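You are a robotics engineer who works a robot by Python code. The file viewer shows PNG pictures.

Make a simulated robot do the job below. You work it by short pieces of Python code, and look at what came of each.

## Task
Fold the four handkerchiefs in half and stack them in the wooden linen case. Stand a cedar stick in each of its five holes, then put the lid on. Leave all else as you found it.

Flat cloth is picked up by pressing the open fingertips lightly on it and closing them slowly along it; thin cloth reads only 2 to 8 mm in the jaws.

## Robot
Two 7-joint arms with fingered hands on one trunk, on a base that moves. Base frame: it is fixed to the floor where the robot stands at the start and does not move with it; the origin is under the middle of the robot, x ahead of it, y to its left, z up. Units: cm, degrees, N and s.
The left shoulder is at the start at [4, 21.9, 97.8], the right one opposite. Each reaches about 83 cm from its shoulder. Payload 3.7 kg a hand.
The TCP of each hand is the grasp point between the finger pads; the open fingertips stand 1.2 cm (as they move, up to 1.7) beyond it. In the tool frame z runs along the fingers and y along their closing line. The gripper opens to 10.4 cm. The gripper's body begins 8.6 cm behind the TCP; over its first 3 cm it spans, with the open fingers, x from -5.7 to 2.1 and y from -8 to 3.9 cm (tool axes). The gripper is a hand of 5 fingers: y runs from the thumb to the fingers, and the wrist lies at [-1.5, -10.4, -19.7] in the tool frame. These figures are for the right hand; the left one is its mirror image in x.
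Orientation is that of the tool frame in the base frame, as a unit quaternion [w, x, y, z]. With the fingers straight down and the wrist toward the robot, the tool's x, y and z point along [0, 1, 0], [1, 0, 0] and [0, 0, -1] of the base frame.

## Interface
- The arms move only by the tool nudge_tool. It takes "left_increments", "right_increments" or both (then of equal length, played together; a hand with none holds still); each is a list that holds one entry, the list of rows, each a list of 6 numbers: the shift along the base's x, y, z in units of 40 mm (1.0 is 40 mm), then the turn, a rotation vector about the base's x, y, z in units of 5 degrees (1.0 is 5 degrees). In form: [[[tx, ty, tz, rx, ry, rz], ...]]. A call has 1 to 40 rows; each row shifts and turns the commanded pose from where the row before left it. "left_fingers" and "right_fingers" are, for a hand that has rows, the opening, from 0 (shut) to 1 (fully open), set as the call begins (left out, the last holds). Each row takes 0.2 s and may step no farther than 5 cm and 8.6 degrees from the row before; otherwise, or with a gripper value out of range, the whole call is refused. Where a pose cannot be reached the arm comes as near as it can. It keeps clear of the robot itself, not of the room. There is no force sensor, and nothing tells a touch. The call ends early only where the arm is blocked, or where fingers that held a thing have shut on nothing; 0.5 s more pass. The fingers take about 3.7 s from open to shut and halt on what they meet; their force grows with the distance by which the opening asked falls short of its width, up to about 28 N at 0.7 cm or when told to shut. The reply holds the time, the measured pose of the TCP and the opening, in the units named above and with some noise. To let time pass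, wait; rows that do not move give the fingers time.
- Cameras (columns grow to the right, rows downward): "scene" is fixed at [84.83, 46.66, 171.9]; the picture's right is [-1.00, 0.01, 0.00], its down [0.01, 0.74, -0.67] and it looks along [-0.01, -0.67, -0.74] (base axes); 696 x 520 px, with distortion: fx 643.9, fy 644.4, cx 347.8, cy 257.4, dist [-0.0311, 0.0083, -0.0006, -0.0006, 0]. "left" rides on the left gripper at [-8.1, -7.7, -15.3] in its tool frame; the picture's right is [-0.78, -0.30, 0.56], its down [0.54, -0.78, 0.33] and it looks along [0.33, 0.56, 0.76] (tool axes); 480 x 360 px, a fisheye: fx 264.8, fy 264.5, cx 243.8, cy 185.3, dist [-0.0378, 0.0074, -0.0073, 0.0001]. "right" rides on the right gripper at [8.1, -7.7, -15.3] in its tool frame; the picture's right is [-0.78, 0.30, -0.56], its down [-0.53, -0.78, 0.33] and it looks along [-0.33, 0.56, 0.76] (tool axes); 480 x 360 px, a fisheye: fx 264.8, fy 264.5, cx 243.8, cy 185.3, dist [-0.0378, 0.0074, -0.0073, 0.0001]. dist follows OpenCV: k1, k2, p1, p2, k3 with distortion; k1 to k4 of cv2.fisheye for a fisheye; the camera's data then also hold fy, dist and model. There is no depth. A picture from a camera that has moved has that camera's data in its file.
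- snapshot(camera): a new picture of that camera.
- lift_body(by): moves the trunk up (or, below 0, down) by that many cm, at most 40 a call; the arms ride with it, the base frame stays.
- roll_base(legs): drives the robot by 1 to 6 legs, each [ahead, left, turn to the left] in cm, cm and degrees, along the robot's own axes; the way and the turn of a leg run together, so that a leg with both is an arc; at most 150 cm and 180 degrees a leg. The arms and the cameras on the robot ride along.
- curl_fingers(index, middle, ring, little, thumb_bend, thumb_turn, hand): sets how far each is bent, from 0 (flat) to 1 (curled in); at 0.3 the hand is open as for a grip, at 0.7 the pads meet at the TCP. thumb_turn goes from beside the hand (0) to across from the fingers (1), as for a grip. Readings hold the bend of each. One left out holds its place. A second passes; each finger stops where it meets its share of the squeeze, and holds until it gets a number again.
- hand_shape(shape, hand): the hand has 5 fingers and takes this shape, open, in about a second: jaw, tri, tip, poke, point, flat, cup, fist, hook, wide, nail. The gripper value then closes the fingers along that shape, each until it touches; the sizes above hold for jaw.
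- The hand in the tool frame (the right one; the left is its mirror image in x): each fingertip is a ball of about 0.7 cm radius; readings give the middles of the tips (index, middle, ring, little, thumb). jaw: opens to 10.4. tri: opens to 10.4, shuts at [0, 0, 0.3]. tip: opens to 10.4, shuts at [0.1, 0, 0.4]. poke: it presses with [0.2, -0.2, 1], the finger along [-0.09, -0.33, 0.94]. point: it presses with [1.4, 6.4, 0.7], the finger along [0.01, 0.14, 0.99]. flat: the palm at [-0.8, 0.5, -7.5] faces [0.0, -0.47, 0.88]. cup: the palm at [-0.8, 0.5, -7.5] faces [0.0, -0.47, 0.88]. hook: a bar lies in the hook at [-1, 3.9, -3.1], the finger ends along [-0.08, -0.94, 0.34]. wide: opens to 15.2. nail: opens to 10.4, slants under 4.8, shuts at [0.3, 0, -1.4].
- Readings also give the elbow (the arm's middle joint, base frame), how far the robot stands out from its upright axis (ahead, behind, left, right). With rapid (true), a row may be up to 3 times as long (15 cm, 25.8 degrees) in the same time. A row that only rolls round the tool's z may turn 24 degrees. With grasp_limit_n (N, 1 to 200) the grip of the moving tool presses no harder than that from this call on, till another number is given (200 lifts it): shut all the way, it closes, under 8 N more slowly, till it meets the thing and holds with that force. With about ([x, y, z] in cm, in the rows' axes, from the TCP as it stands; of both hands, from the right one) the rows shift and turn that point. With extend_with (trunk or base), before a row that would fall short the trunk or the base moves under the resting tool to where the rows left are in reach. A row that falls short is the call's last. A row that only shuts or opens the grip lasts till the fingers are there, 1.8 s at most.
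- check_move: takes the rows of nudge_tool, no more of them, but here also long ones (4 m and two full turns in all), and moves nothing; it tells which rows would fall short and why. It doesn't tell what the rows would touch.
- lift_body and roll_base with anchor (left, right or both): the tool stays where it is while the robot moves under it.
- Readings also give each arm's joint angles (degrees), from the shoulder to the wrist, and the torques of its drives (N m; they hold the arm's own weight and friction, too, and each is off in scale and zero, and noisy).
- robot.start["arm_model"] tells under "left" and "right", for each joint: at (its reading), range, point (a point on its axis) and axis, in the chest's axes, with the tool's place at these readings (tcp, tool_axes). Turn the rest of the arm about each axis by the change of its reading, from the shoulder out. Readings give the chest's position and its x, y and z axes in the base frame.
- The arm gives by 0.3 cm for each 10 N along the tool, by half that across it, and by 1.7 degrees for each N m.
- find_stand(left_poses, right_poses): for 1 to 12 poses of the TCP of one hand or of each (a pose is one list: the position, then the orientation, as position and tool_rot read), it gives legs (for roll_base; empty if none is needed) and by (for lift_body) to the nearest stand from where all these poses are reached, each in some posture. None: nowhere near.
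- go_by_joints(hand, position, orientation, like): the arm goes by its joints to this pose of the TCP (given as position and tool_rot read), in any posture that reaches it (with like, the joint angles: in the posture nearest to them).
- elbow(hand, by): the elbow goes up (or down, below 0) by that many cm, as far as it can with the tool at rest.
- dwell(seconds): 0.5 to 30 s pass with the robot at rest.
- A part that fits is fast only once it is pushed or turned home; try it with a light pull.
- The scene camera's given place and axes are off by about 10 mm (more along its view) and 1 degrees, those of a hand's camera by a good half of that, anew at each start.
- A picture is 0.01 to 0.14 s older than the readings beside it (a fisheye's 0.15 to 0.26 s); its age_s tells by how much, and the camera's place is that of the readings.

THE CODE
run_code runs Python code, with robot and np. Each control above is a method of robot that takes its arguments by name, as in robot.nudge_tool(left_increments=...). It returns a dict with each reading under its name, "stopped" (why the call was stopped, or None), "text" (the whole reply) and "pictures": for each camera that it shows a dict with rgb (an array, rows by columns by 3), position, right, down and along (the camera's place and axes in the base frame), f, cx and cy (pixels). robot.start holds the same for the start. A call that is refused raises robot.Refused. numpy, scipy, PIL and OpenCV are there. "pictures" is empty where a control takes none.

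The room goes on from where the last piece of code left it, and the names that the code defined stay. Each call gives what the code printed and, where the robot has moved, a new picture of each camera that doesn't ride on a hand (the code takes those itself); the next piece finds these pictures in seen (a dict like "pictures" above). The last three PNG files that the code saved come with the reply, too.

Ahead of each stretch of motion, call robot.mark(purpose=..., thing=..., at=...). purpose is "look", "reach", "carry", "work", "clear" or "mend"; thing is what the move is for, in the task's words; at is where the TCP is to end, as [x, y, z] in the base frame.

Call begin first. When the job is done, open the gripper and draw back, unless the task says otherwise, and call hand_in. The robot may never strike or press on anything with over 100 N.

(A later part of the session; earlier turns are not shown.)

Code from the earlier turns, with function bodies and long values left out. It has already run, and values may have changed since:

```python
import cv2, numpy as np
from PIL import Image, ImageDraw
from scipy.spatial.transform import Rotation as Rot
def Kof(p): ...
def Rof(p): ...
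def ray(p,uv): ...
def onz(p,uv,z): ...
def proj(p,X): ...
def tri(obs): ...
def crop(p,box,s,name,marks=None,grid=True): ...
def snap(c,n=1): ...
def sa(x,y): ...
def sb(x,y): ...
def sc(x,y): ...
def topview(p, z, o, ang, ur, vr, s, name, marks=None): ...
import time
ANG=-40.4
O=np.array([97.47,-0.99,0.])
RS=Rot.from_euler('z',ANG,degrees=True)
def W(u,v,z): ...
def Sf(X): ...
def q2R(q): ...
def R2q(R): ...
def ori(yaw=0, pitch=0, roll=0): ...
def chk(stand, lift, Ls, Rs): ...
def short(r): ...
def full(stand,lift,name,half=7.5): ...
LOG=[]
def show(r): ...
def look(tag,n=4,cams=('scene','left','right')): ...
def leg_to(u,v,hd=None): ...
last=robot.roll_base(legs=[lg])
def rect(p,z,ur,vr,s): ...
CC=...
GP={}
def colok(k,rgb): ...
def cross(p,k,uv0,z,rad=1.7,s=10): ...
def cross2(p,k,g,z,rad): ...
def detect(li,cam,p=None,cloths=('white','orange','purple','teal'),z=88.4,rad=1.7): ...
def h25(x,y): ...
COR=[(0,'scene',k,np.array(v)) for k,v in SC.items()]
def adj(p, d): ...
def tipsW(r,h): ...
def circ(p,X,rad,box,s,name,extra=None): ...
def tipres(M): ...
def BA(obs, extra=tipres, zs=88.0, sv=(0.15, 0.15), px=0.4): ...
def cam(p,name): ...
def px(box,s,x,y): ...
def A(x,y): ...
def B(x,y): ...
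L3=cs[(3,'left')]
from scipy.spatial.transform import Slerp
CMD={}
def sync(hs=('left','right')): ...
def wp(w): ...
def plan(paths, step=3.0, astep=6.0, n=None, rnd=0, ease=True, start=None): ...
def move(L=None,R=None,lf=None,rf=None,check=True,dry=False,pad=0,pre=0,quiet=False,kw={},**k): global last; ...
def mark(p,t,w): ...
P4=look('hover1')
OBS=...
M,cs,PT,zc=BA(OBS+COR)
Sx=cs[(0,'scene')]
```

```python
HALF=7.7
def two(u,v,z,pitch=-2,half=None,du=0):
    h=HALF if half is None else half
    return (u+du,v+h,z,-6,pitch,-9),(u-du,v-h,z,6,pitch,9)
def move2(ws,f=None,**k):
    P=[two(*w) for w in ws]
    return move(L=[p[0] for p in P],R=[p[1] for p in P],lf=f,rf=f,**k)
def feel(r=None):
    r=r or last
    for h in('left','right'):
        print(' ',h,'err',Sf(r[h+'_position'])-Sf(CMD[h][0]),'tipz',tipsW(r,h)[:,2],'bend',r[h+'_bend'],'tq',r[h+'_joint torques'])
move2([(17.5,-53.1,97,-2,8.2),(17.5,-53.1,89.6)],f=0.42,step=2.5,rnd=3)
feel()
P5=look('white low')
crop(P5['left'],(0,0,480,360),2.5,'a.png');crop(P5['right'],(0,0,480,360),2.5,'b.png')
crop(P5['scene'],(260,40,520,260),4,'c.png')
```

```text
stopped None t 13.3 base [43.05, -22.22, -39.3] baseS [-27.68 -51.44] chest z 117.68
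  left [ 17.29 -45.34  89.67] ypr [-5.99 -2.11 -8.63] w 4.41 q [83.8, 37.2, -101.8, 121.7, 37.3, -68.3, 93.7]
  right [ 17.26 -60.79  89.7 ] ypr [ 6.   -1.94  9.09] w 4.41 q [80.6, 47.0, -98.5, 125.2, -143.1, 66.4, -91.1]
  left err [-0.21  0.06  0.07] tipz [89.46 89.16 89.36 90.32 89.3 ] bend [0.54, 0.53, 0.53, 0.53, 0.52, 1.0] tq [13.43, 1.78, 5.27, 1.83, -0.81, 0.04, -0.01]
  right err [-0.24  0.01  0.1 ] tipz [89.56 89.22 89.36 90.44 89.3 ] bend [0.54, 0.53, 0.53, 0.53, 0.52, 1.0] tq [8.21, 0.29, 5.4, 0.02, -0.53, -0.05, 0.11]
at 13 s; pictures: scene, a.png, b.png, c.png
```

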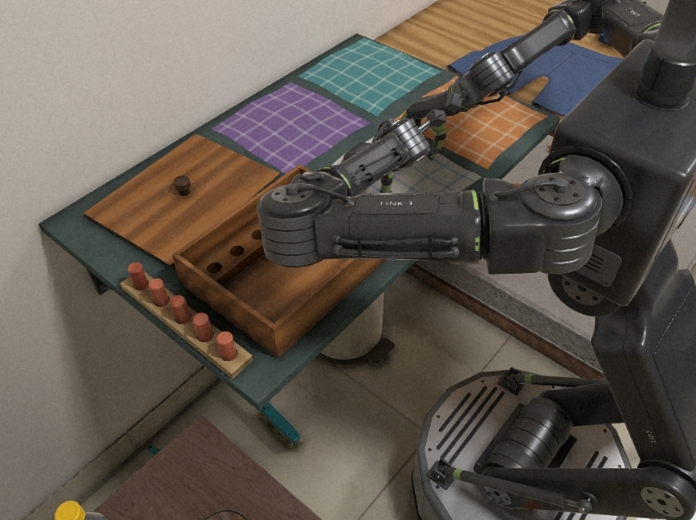

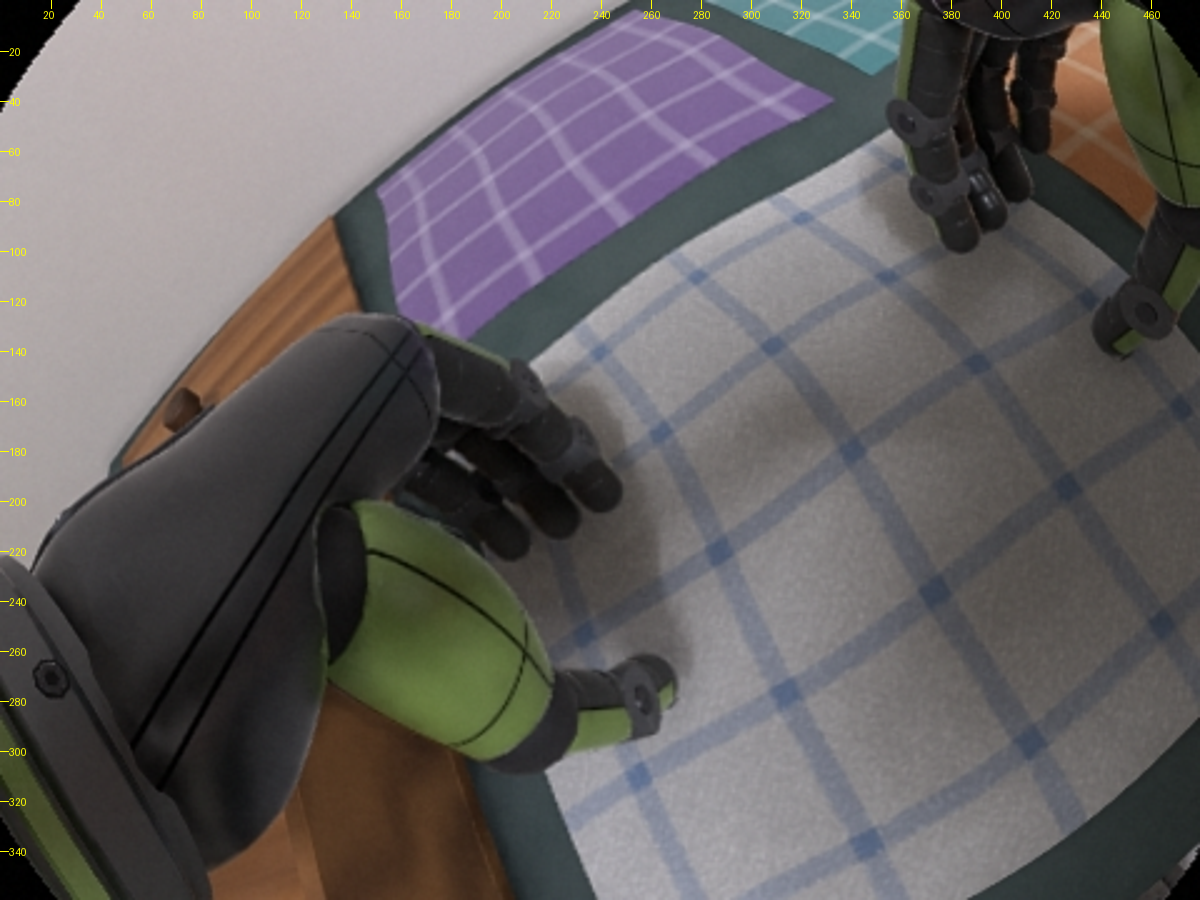

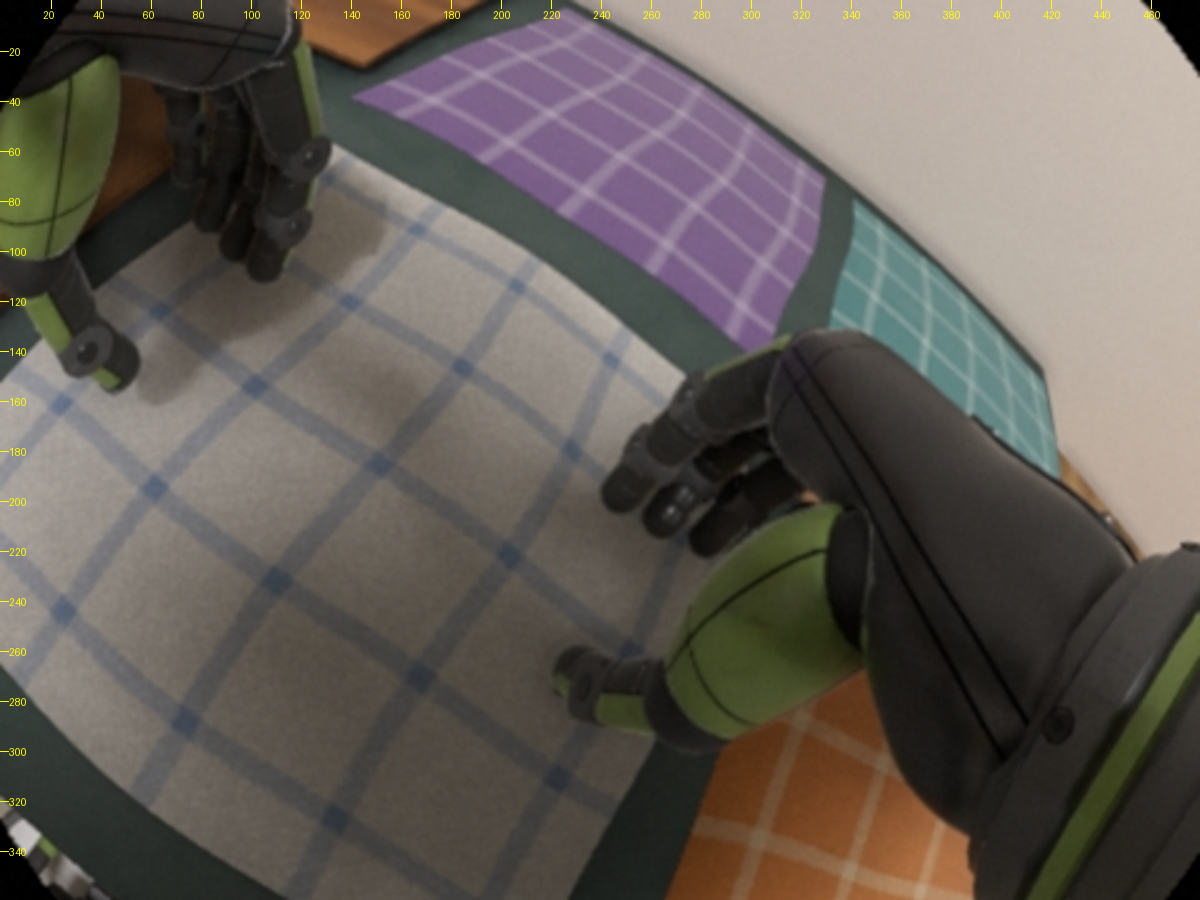

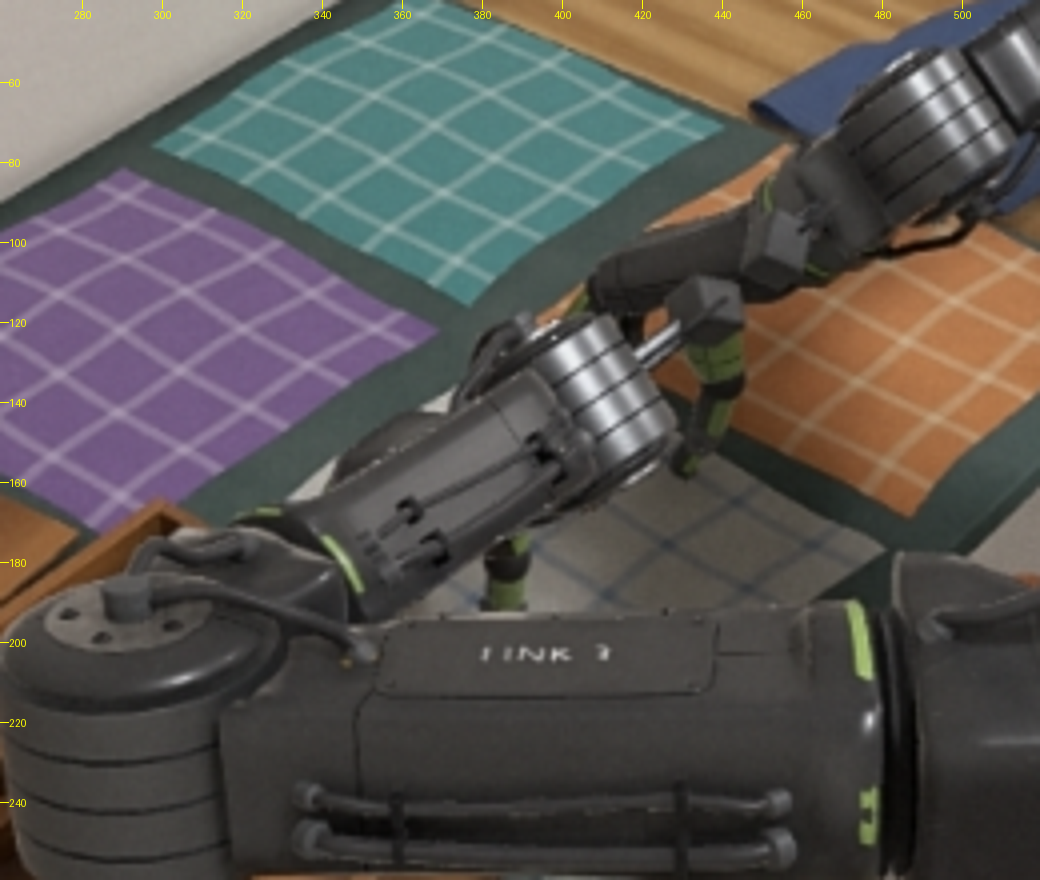

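```python
for key in GP:
    if key in PT: GP[key]=Sf(PT[key])[:2]
for c in('left','right'): OBS+=detect(5,c,p=cam(P5[c],c),z=zc,rad=1.2,cloths=('white','purple'))
M,cs,PT,zc=BA(OBS+COR)
Sx=cs[(0,'scene')]
for k in CC: print(k,np.mean([Sf(PT[(k,i,j)]) for i in range(5) for j in range(5)],0))
T=np.r_[tipsW(last,'left'),tipsW(last,'right')]
circ(cs[(5,'left')],T,0.7,(180,50,480,310),4.2,'a.png')
circ(cs[(5,'right')],T,0.7,(10,50,310,310),4.2,'b.png')
print(Sf(T))
```

```text
white low left 23 [-0.92  0.15] [0.37 0.2 ]
white low right 23 [-0.9   0.07] [0.33 0.17]
z 86.86 +- 0.21
{'scene': array([-0.01,  0.95, -0.96,  0.37, -0.81, -0.31]), 'left': array([ 0.25,  0.41,  1.09,  0.25, -0.46,  0.57]), 'right': array([ 0.04,  0.01,  0.06, -0.09, -0.2 ,  0.57])}
(0, 'scene') 109 rms 0.1 
(2, 'left') 111 rms 0.11 [ 0.09  0.1  -0.02 -0.02 -0.    0.06]
(2, 'right') 114 rms 0.11 [ 0.07  0.05 -0.06  0.05 -0.1  -0.  ]
(3, 'left') 78 rms 0.09 [ 0.11  0.04  0.13 -0.04 -0.02  0.08]
(3, 'right') 103 rms 0.11 [ 0.02 -0.07  0.03  0.02 -0.12 -0.01]
(4, 'left') 53 rms 0.05 [0.08 0.11 0.1  0.01 0.01 0.01]
(4, 'right') 63 rms 0.05 [-0.1  -0.09  0.11 -0.03  0.05  0.05]
(5, 'left') 23 rms 0.05 [-0.11 -0.12 -0.24  0.06  0.01 -0.08]
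(5, 'right') 23 rms 0.06 [ 0.15 -0.1  -0.12  0.04  0.21  0.02]
white [ 17.74 -52.89  86.86]
orange [ 17.9  -80.75  86.86]
purple [ 46.84 -52.68  86.86]
teal [ 47.01 -80.54  86.86]
[[ 20.03 -46.33  89.46]
 [ 20.28 -44.66  89.16]
 [ 20.56 -42.97  89.36]
 [ 21.03 -41.22  90.32]
 [ 14.23 -45.06  89.3 ]
 [ 20.05 -59.82  89.56]
 [ 20.41 -61.55  89.22]
 [ 20.63 -63.15  89.36]
 [ 20.71 -64.87  90.44]
 [ 14.37 -61.02  89.3 ]]
at 13 s; pictures: a.png, b.png
```

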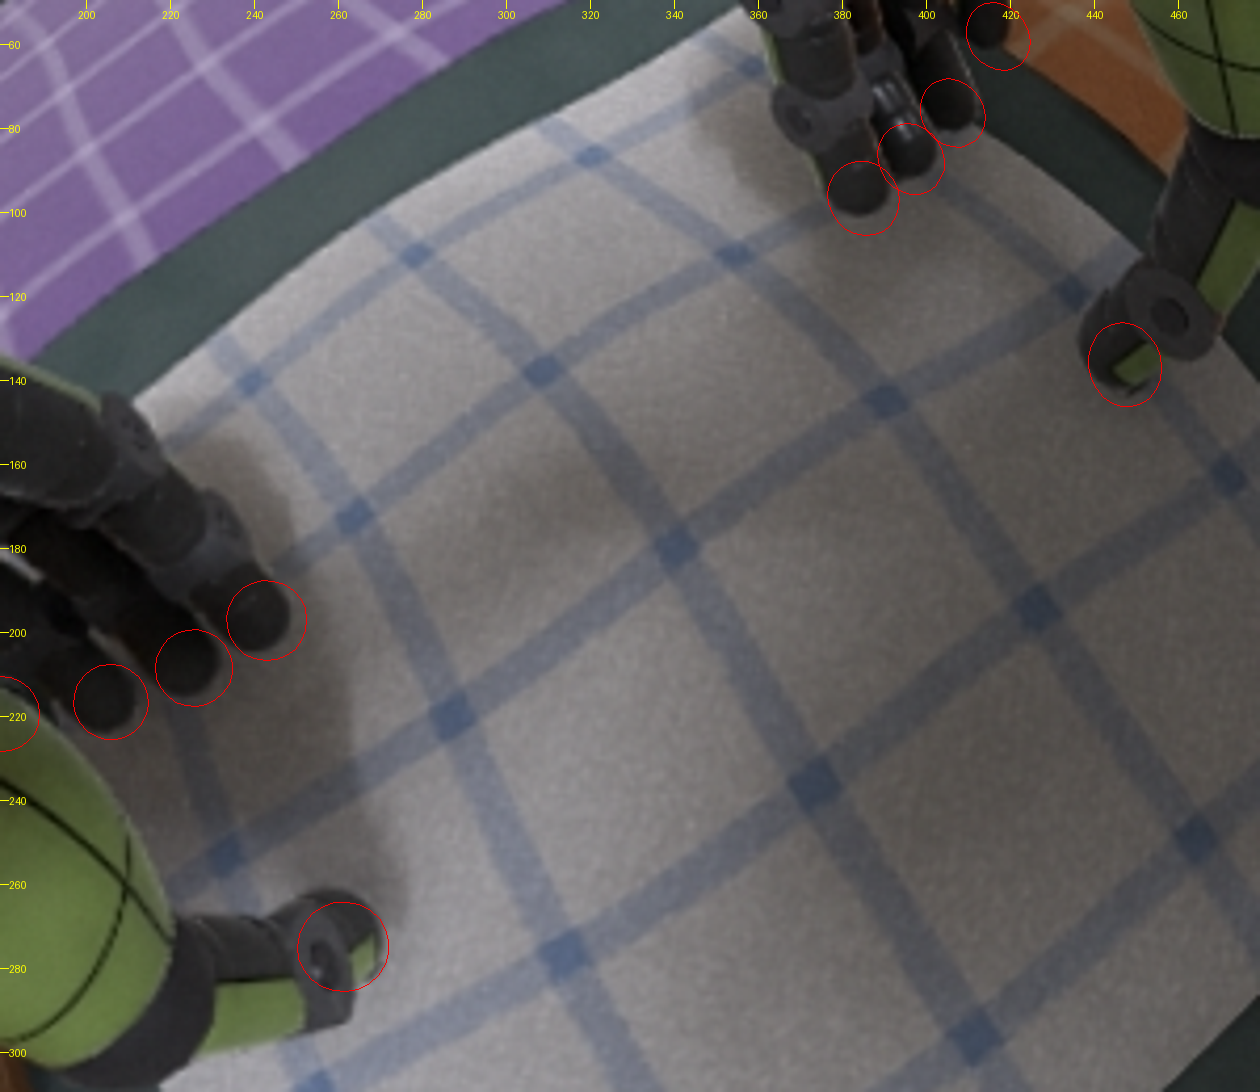

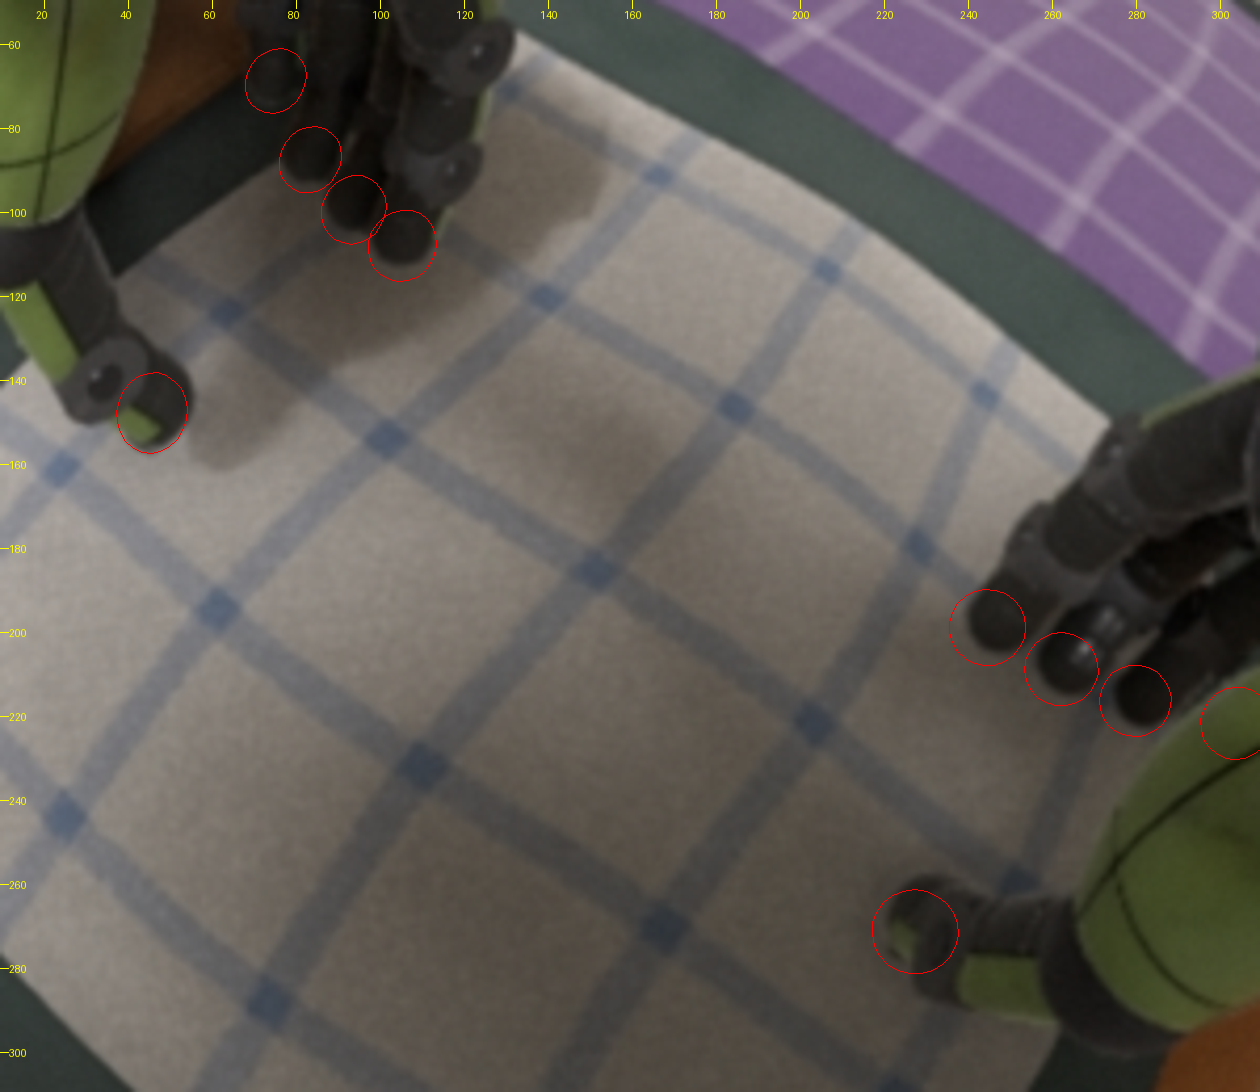

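```python
def off(li,h):
    a=cam(LOG[li][2][h],h); b=cs[(li,h)]; X=np.array(LOG[li][1][h+'_position'])
    return Sf(Rof(b)@Rof(a).T@(X-a['position'])+b['position'])-Sf(X)
for h in('left','right'): print(h,off(5,h))
print([Sf(PT[('white',2,j)])[:2] for j in range(5)])
move2([(17.7,-53.1,88.3)],step=1.0); feel()
move2([(17.7,-53.1,87.95)],step=1.0); feel()
```

```text
left [-0.01 -0.03  0.28]
right [ 0.09 -0.1   0.24]
[array([ 17.83, -42.93]), array([ 17.79, -48.  ]), array([ 18.03, -53.08]), array([ 17.87, -58.21]), array([ 17.14, -63.24])]
stopped None t 14.4 base [43.05, -22.22, -39.3] baseS [-27.68 -51.44] chest z 117.68
  left [ 17.57 -45.31  88.41] ypr [-5.99 -2.11 -8.63] w 4.41 q [82.1, 36.9, -102.3, 120.4, 35.4, -67.2, 93.8]
  right [ 17.53 -60.77  88.46] ypr [ 6.   -1.99  8.94] w 4.41 q [79.0, 46.7, -99.1, 123.9, -145.1, 65.3, -90.8]
  left err [-0.13  0.09  0.11] tipz [88.2  87.9  88.1  89.06 88.04] bend [0.54, 0.53, 0.53, 0.53, 0.52, 1.0] tq [13.3, 1.06, 5.23, 1.61, -0.78, 0.04, -0.02]
  right err [-0.17  0.03  0.16] tipz [88.32 87.99 88.13 89.22 88.06] bend [0.54, 0.53, 0.53, 0.53, 0.52, 1.0] tq [8.31, 1.44, 5.57, 1.08, -0.53, -0.04, 0.27]
stopped None t 14.8 base [43.06, -22.22, -39.3] baseS [-27.68 -51.43] chest z 117.69
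  left [ 17.54 -45.33  88.28] ypr [-5.98 -2.26 -8.57] w 4.41 q [81.8, 36.9, -102.4, 120.3, 34.9, -67.2, 93.9]
  right [ 17.46 -60.8   88.35] ypr [ 5.98 -2.1   9.14] w 4.41 q [78.7, 46.7, -99.2, 123.9, -145.5, 65.2, -90.7]
  left err [-0.16  0.07  0.33] tipz [88.07 87.78 87.98 88.95 87.9 ] bend [0.54, 0.53, 0.53, 0.53, 0.52, 1.0] tq [11.58, 0.61, 4.37, 1.33, -0.5, 0.12, -0.03]
  right err [-0.24 -0.    0.4 ] tipz [88.22 87.94 88.02 89.1  87.94] bend [0.54, 0.53, 0.53, 0.53, 0.52, 1.0] tq [6.81, 0.86, 3.93, -0.22, -0.33, -0.06, 0.01]
at 15 s; pictures: scene
```

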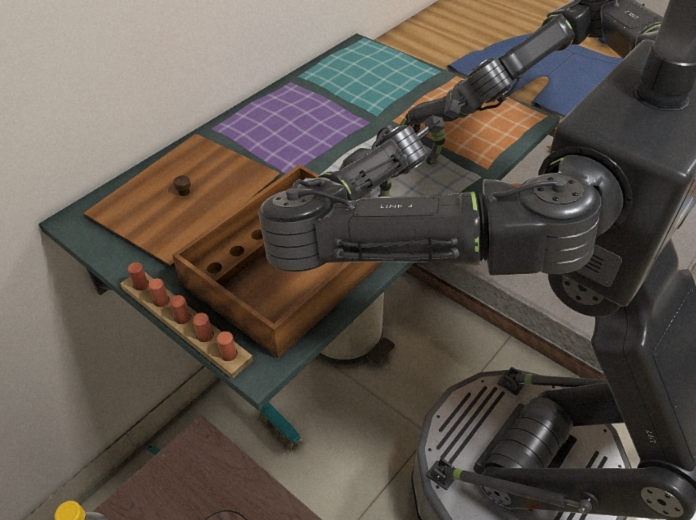

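```python
P6=look('white touch')
def both(P,name='a.png',s=2.6,bl=(180,40,480,340),br=(10,40,310,340)):
    crop(P['left'],bl,s,'_l.png');crop(P['right'],br,s,'_r.png')
    a,b=Image.open('_l.png'),Image.open('_r.png');im=Image.new('RGB',(a.width+b.width,max(a.height,b.height)));im.paste(a,(0,0));im.paste(b,(a.width,0))
    import os;a.close();b.close();os.remove('_l.png');os.remove('_r.png');im.save(name)
both(P6)
for c in('left','right'): print(Sf(P6[c]['position'])-Sf(P5[c]['position']))
for c in('left','right'): OBS+=detect(6,c,p=cam(P6[c],c),z=zc-.25,rad=1.2,cloths=('white','purple'))
M,cs,PT,zc=BA(OBS+COR)
```

```text
[ 0.21  0.02 -1.43]
[ 0.12 -0.03 -1.37]
white touch left 28 [0.78 0.01] [0.29 0.13]
white touch right 33 [0.75 0.26] [0.33 0.17]
z 86.86 +- 0.18
{'scene': array([ 0.04,  0.97, -0.92,  0.38, -0.83, -0.34]), 'left': array([ 0.25,  0.41,  1.07,  0.22, -0.44,  0.53]), 'right': array([ 0.04, -0.  ,  0.09, -0.11, -0.16,  0.54])}
(0, 'scene') 109 rms 0.1 
(2, 'left') 111 rms 0.11 [ 0.1   0.11 -0.   -0.   -0.02  0.08]
(2, 'right') 114 rms 0.12 [ 0.08  0.06 -0.08  0.07 -0.14 -0.01]
(3, 'left') 78 rms 0.09 [ 0.11  0.05  0.16 -0.03 -0.03  0.1 ]
(3, 'right') 103 rms 0.11 [ 0.01 -0.07  0.01  0.04 -0.16 -0.02]
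(4, 'left') 53 rms 0.06 [ 0.09  0.12  0.11  0.02 -0.01  0.03]
(4, 'right') 63 rms 0.05 [-0.1  -0.07  0.09 -0.    0.02  0.05]
(5, 'left') 23 rms 0.05 [-0.09 -0.11 -0.22  0.08 -0.01 -0.06]
(5, 'right') 23 rms 0.05 [ 0.15 -0.09 -0.15  0.06  0.18  0.02]
(6, 'left') 28 rms 0.06 [-0.01 -0.01 -0.06 -0.06  0.08 -0.08]
(6, 'right') 33 rms 0.08 [ 0.03 -0.06  0.1  -0.11  0.14  0.01]
at 15 s; pictures: a.png
```

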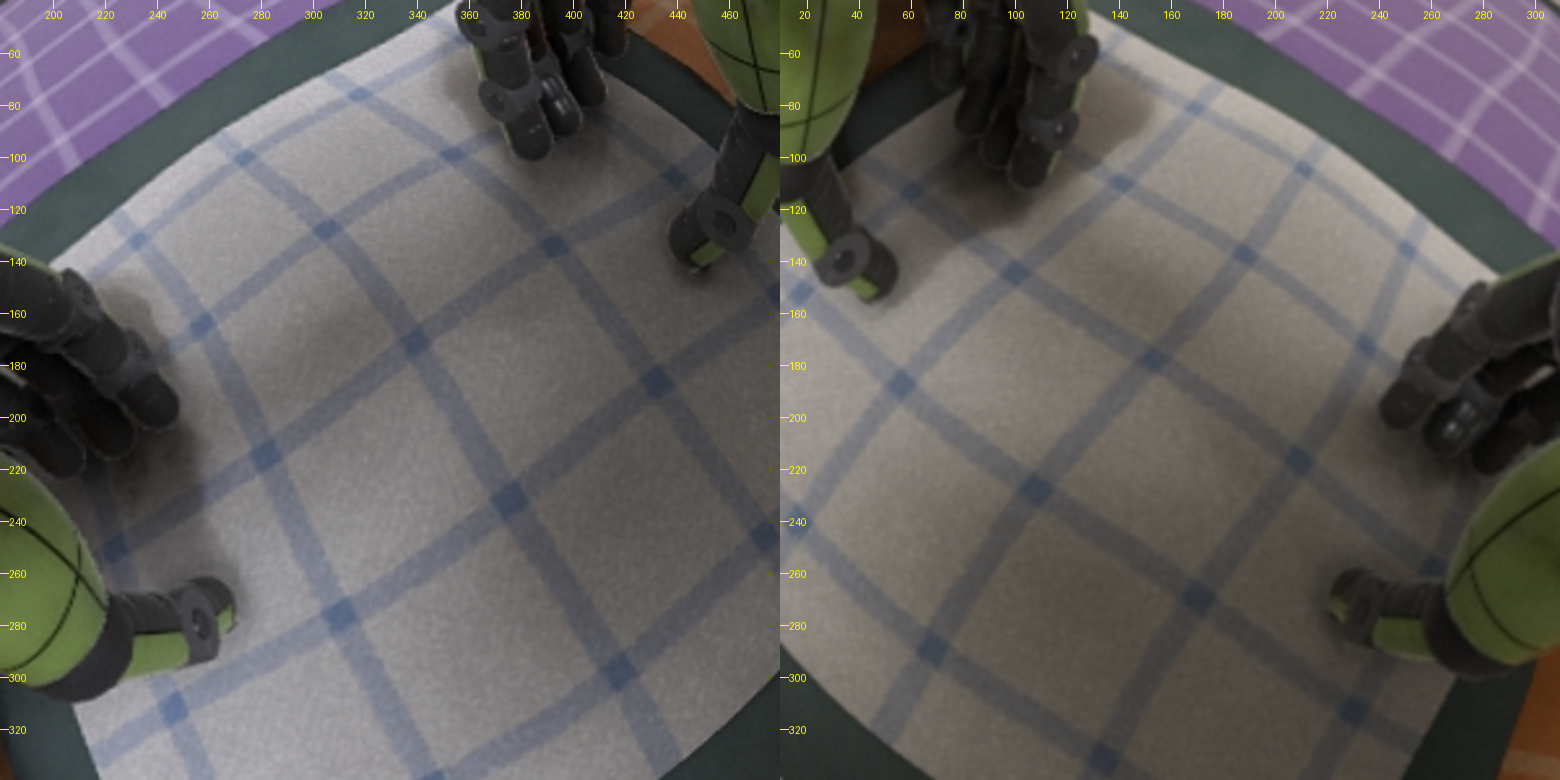

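```python
def look(tag,n=4,cams=('scene','left','right')):
    time.sleep(0.5)
    P={c:snap(c,n) for c in cams}; LOG.append((tag,last,P)); return P
P7=look('white touch2')
for c in('left','right'): print(Sf(P7[c]['position'])-Sf(P6[c]['position']))
OBS=[o for o in OBS if o[0] in(0,2,3)]
for key in GP:
    if key in PT: GP[key]=Sf(PT[key])[:2]
for c in('left','right'): OBS+=detect(7,c,p=cam(P7[c],c),z=zc,rad=1.2,cloths=('white','purple'))
M,cs,PT,zc=BA(OBS+COR)
for k in CC: print(k,np.mean([Sf(PT[(k,i,j)]) for i in range(5) for j in range(5)],0))
print('pitch',np.mean([np.linalg.norm(PT[('white',i,4)]-PT[('white',i,0)])/4 for i in range(5)]),np.mean([np.linalg.norm(PT[('white',4,i)]-PT[('white',0,i)])/4 for i in range(5)]))
T=np.r_[tipsW(last,'left'),tipsW(last,'right')]
circ(cs[(7,'left')],T,0.7,(180,50,480,310),4.2,'a.png')
circ(cs[(7,'right')],T,0.7,(10,50,310,310),4.2,'b.png')
```

```text
[0. 0. 0.]
[0. 0. 0.]
white touch2 left 31 [0.04 0.01] [0.07 0.02]
white touch2 right 34 [-0.05  0.12] [0.06 0.04]
z 87.02 +- 0.21
{'scene': array([ 0.07,  0.83, -0.66,  0.38, -0.81, -0.34]), 'left': array([ 0.23,  0.38,  1.06,  0.17, -0.41,  0.55]), 'right': array([ 0.05,  0.  ,  0.07, -0.13, -0.24,  0.52])}
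(0, 'scene') 109 rms 0.1 
(2, 'left') 111 rms 0.11 [ 0.09  0.08  0.01  0.03 -0.04  0.07]
(2, 'right') 114 rms 0.11 [ 0.07 -0.01 -0.06  0.09 -0.08  0.01]
(3, 'left') 78 rms 0.09 [ 0.13  0.05  0.14 -0.01 -0.03  0.1 ]
(3, 'right') 103 rms 0.11 [ 0.   -0.08  0.    0.04 -0.1   0.  ]
(7, 'left') 31 rms 0.06 [-0.04 -0.02 -0.14 -0.02  0.07 -0.1 ]
(7, 'right') 34 rms 0.07 [ 0.04 -0.1   0.03 -0.08  0.23  0.03]
white [ 17.68 -52.9   87.02]
orange [ 17.86 -80.67  87.02]
purple [ 46.67 -52.68  87.02]
teal [ 46.86 -80.45  87.02]
pitch 4.9766867797661165 4.988078819691261
at 15 s; pictures: a.png, b.png
```

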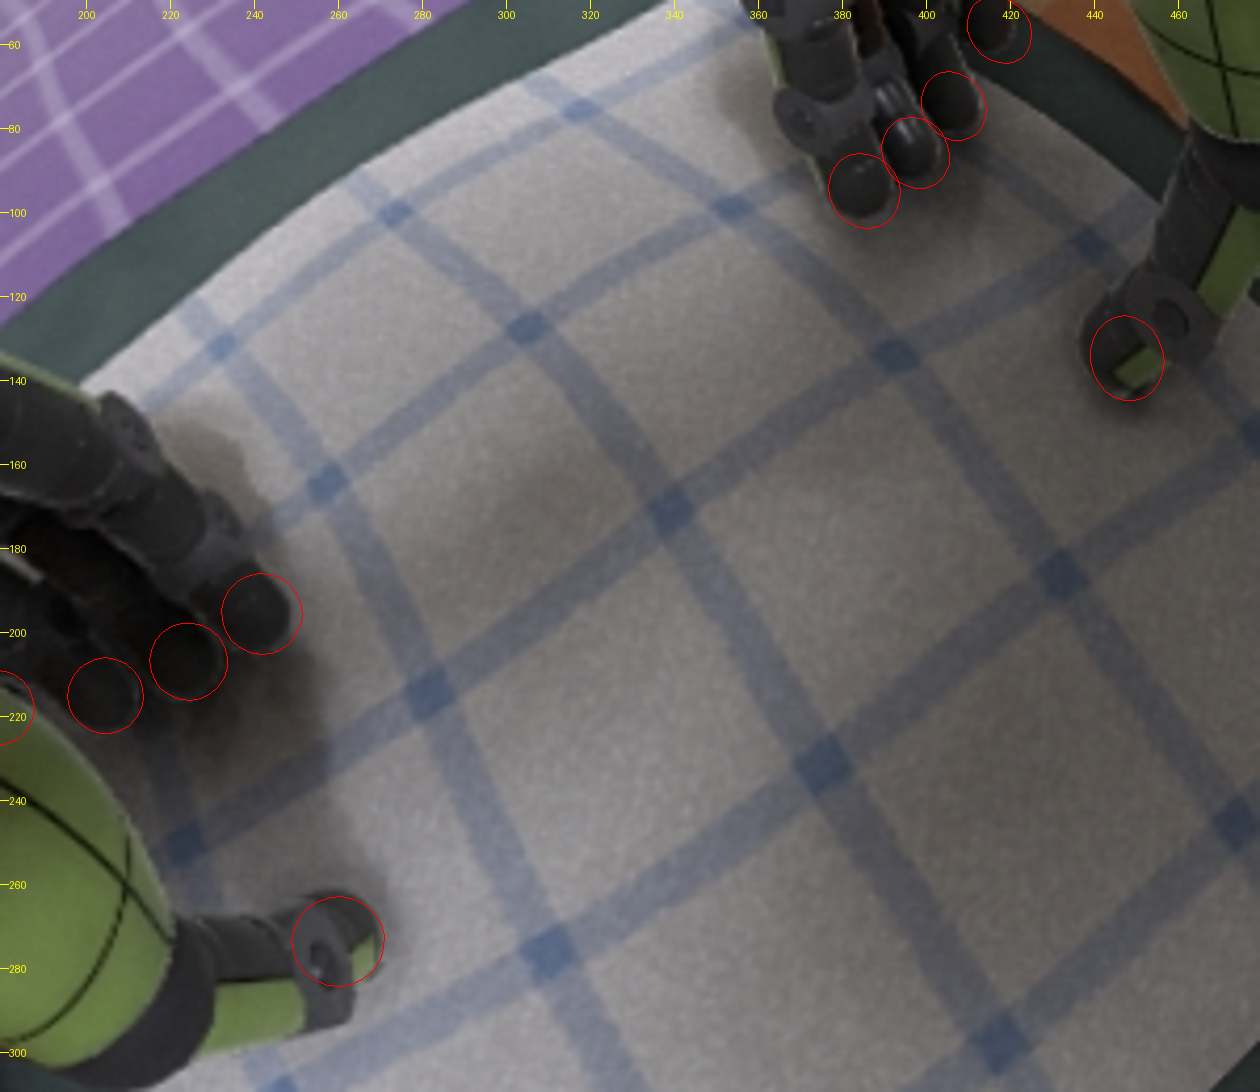

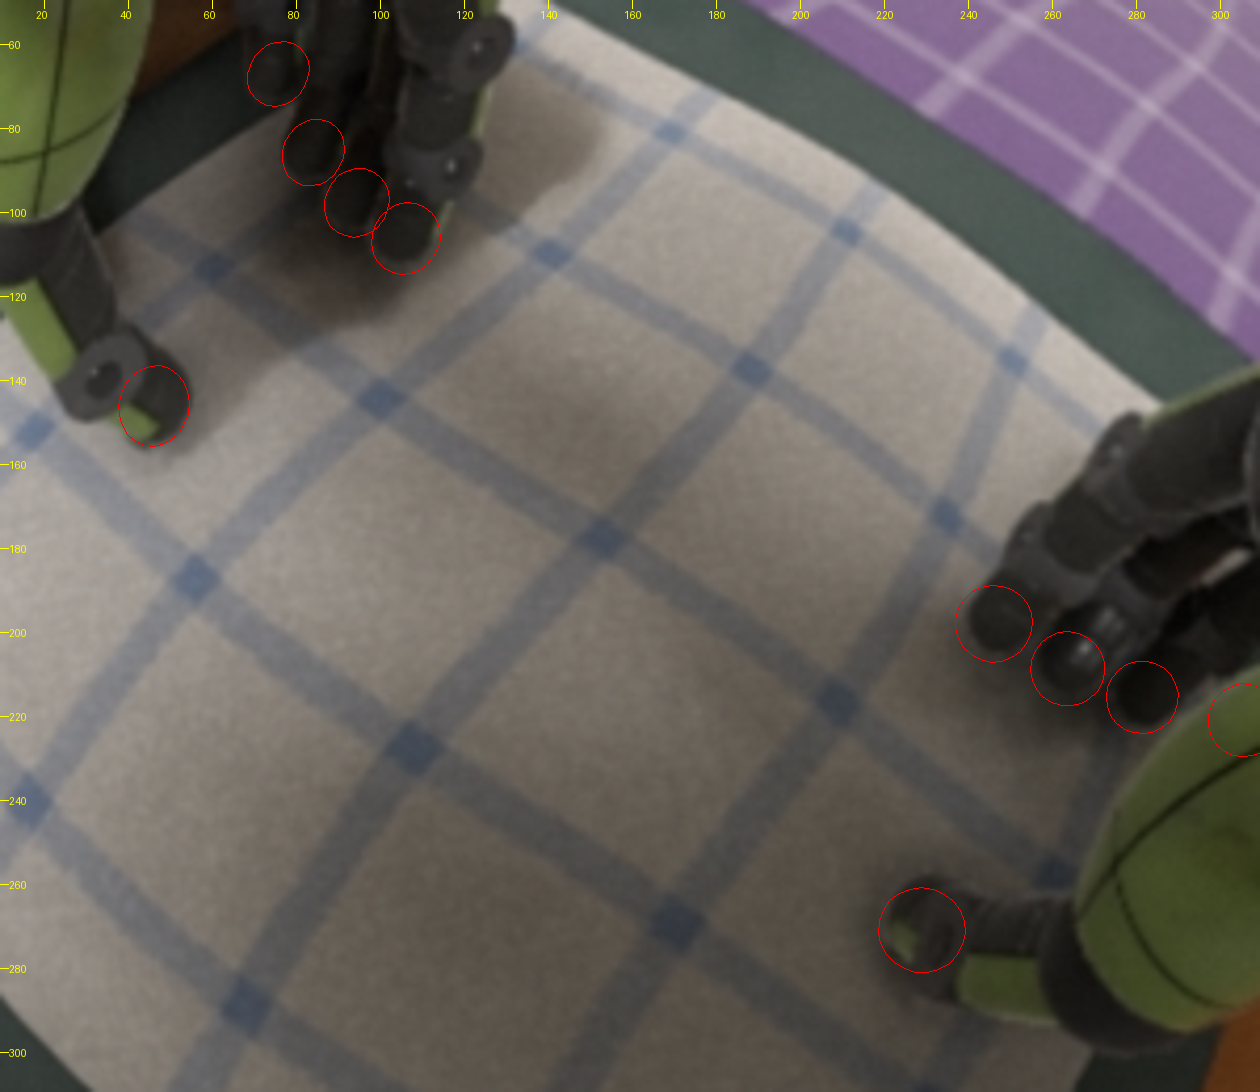

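```python
mark('work','fold the white handkerchief',(17.7,-45.4,87.8))
move2([(17.7,-53.1,87.82)],f=0.2,n=2,pad=3); feel()
P=look('white half shut',2); both(P)
```

```text
stopped stopped in row 2 (left hand): the held thing left the tool; the commanded pose is now the measured one t 16.6 base [43.05, -22.22, -39.3] baseS [-27.68 -51.44] chest z 117.68
  left [ 17.75 -45.37  88.3 ] ypr [-5.97 -2.32 -8.71] w 1.94 q [81.8, 36.8, -102.2, 119.9, 35.1, -66.9, 93.6]
  right [ 17.58 -60.78  88.34] ypr [ 5.97 -2.35  8.88] w 2.28 q [78.7, 46.6, -99.2, 123.8, -145.8, 65.3, -90.7]
clock: 16.6
left_position: [81.58, -47.04, 88.3]
left_tool_rot: [0.047, 0.926, 0.369, -0.063]
left_grip_width: 1.94
left_shape: jaw
left_bend: [0.62, 0.62, 0.62, 0.62, 0.63, 1.0]
left_fingertips: [[-0.56, 1.69, 0.33], [1.09, 1.69, 0.33], [2.63, 1.79, 0.05], [4.33, 1.88, -1.2], [0.06, -1.84, 0.28]]
left_joint angles: [81.8, 36.8, -102.2, 119.9, 35.1, -66.9, 93.6]
left_joint torques: [12.66, 0.85, 4.71, 1.94, -0.33, 0.07, -0.06]
left_elbow: [91.71, -11.11, 113.51]
right_position: [71.46, -58.67, 88.34]
right_tool_rot: [-0.018, 0.881, 0.466, 0.078]
right_grip_width: 2.28
right_shape: jaw
right_bend: [0.62, 0.63, 0.62, 0.62, 0.61, 1.0]
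right_fingertips: [[0.58, 1.83, 0.43], [-1.12, 1.67, 0.31], [-2.7, 1.83, -0.04], [-4.4, 2.07, -1.2], [0.01, -1.92, 0.3]]
right_joint angles: [78.7, 46.6, -99.2, 123.8, -145.8, 65.3, -90.7]
right_joint torques: [8.1, 0.48, 4.85, -0.13, -0.35, 0.16, 0.1]
right_elbow: [36.21, -72.89, 112.9]
left joints allow a turn about the tool's z of: [50.0, -100.0]
right joints allow a turn about the tool's z of: [300.0, -40.0]
trunk travel left (down, up): [-41.4, 5.7]
robot x, y, heading: [43.05, -22.22, -39.3]
stands out: [51.0, 33.0, 46.0, 50.0]
chest position: [43.46, -22.4, 117.68]
chest axes: [[0.7715, -0.6363, -0.0019], [0.6363, 0.7715, 0.0003], [0.0013, -0.0014, 1.0]]
stopped in row 2 (left hand): the held thing left the tool; the commanded pose is now the measured one
  left err [0. 0. 0.] tipz [88.13 87.88 87.93 88.91 87.94] bend [0.62, 0.62, 0.62, 0.62, 0.63, 1.0] tq [12.66, 0.85, 4.71, 1.94, -0.33, 0.07, -0.06]
  right err [0. 0. 0.] tipz [88.08 87.93 88.04 88.93 87.97] bend [0.62, 0.63, 0.62, 0.62, 0.61, 1.0] tq [8.1, 0.48, 4.85, -0.13, -0.35, 0.16, 0.1]
at 17 s; pictures: scene, a.png
```

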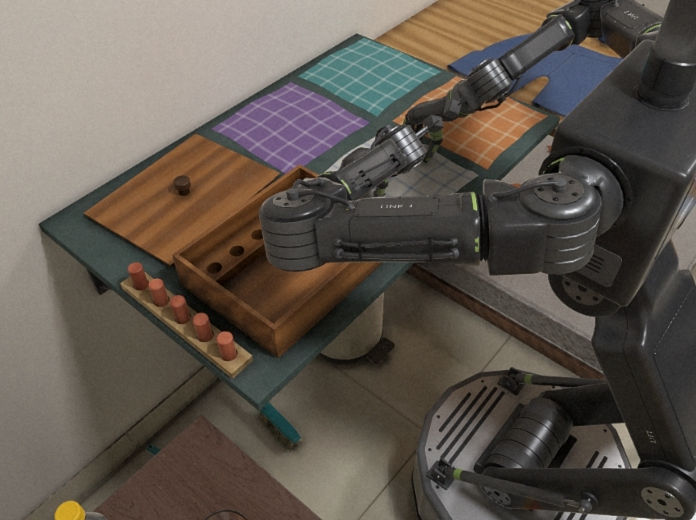

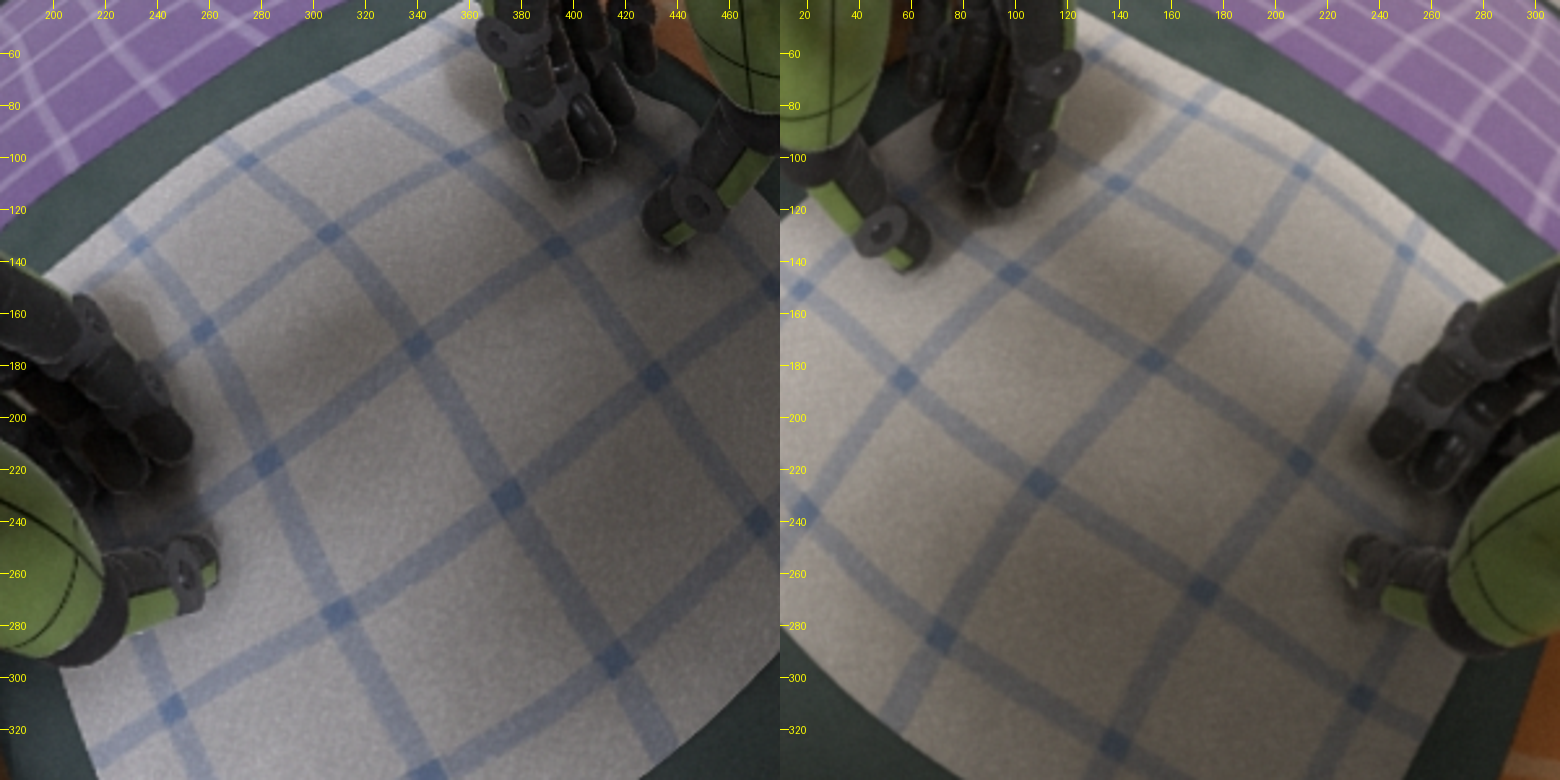

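```python
P8=look('white half shut2',6)
def tv(p,z,ur,vr,s): return topview(p,z,O,ANG,ur,vr,s,None)
def grid(ims,name,cols=2):
    rows=[np.concatenate(ims[i:i+cols],1) for i in range(0,len(ims),cols)]; Image.fromarray(np.concatenate(rows,0)).save(name)
def gam(im,g=0.65): return (255*(im/255.)**g).astype(np.uint8)
grid([gam(tv(cam(P[c],c),87.0,(3,32),(-68,-38),24)) for P in(P7,P8) for c in('left','right')],'a.png')
```

```text
at 17 s; pictures: a.png
```

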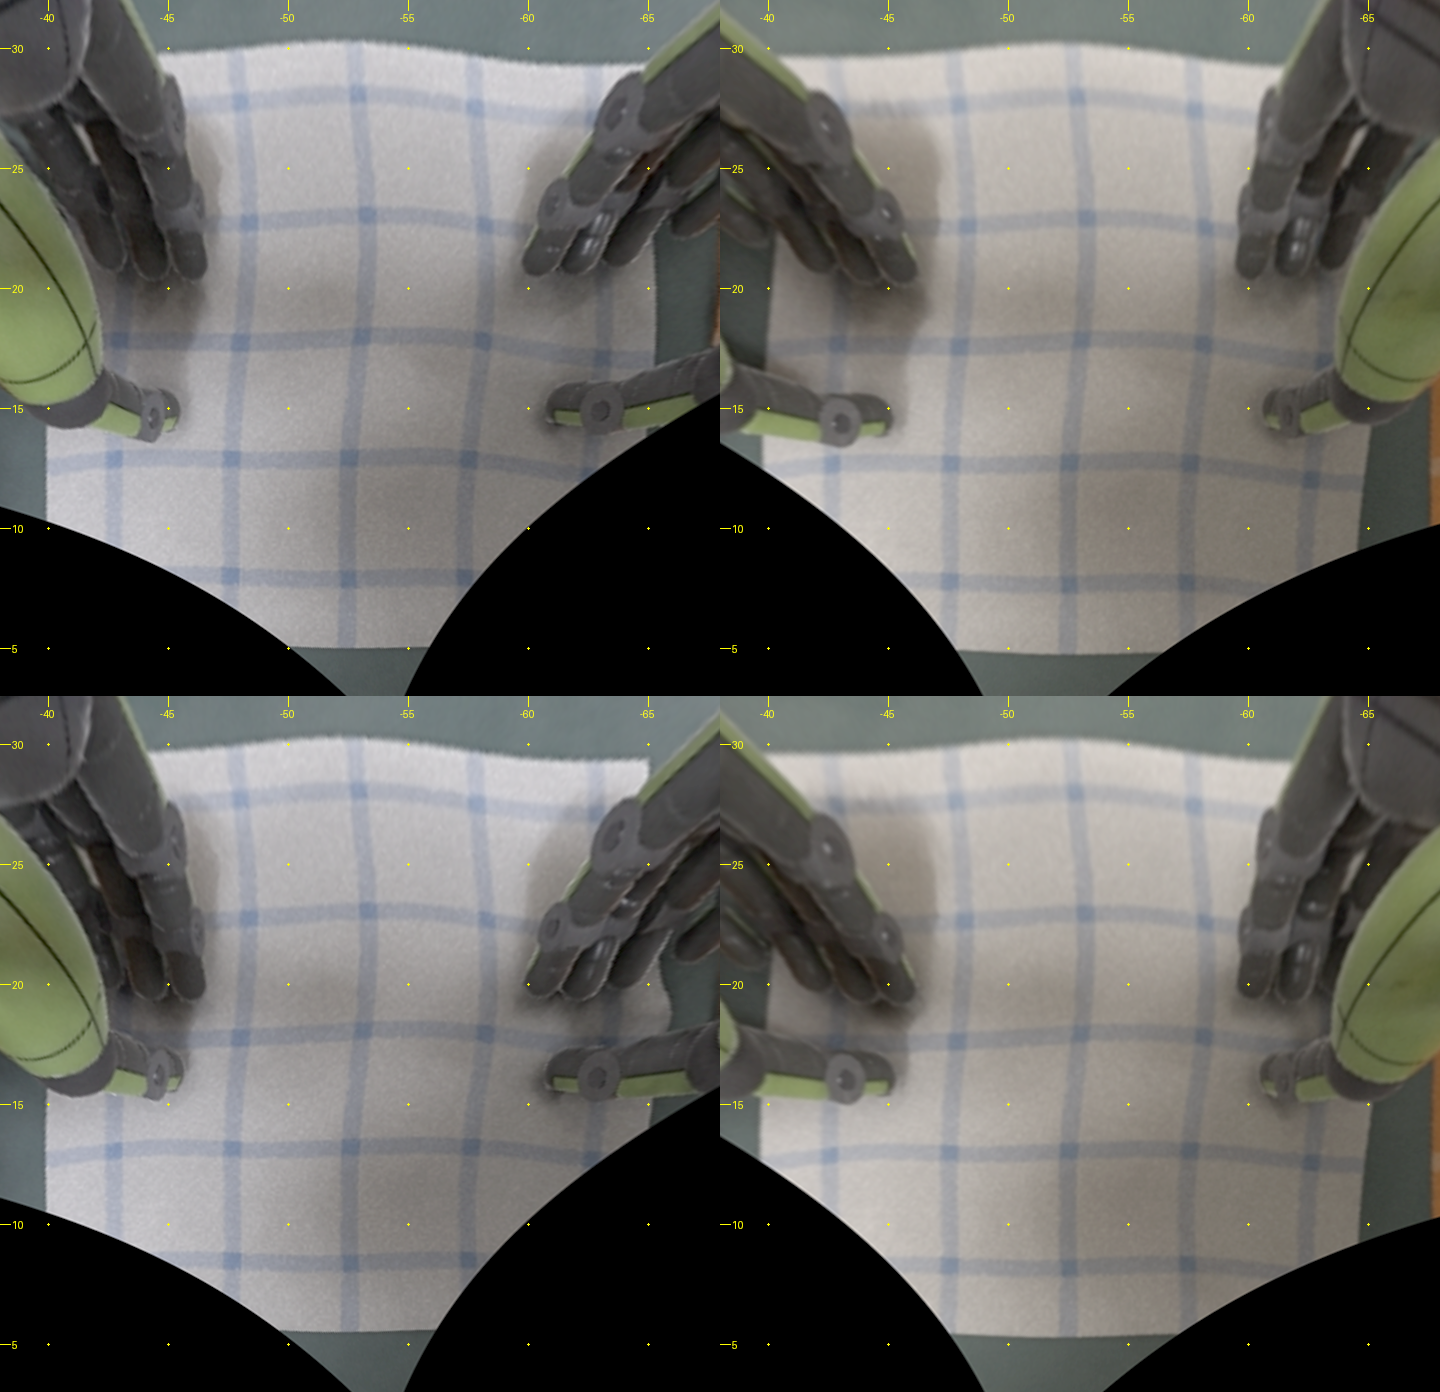

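```python
def G(p,g=0.55): q=dict(p); q['rgb']=gam(p['rgb'],g); return q
both({c:G(P8[c]) for c in('left','right')},'a.png',s=6,bl=(360,40,480,170),br=(0,40,120,170))
both({c:G(P7[c]) for c in('left','right')},'b.png',s=6,bl=(360,40,480,170),br=(0,40,120,170))
```

```text
at 17 s; pictures: a.png, b.png
```

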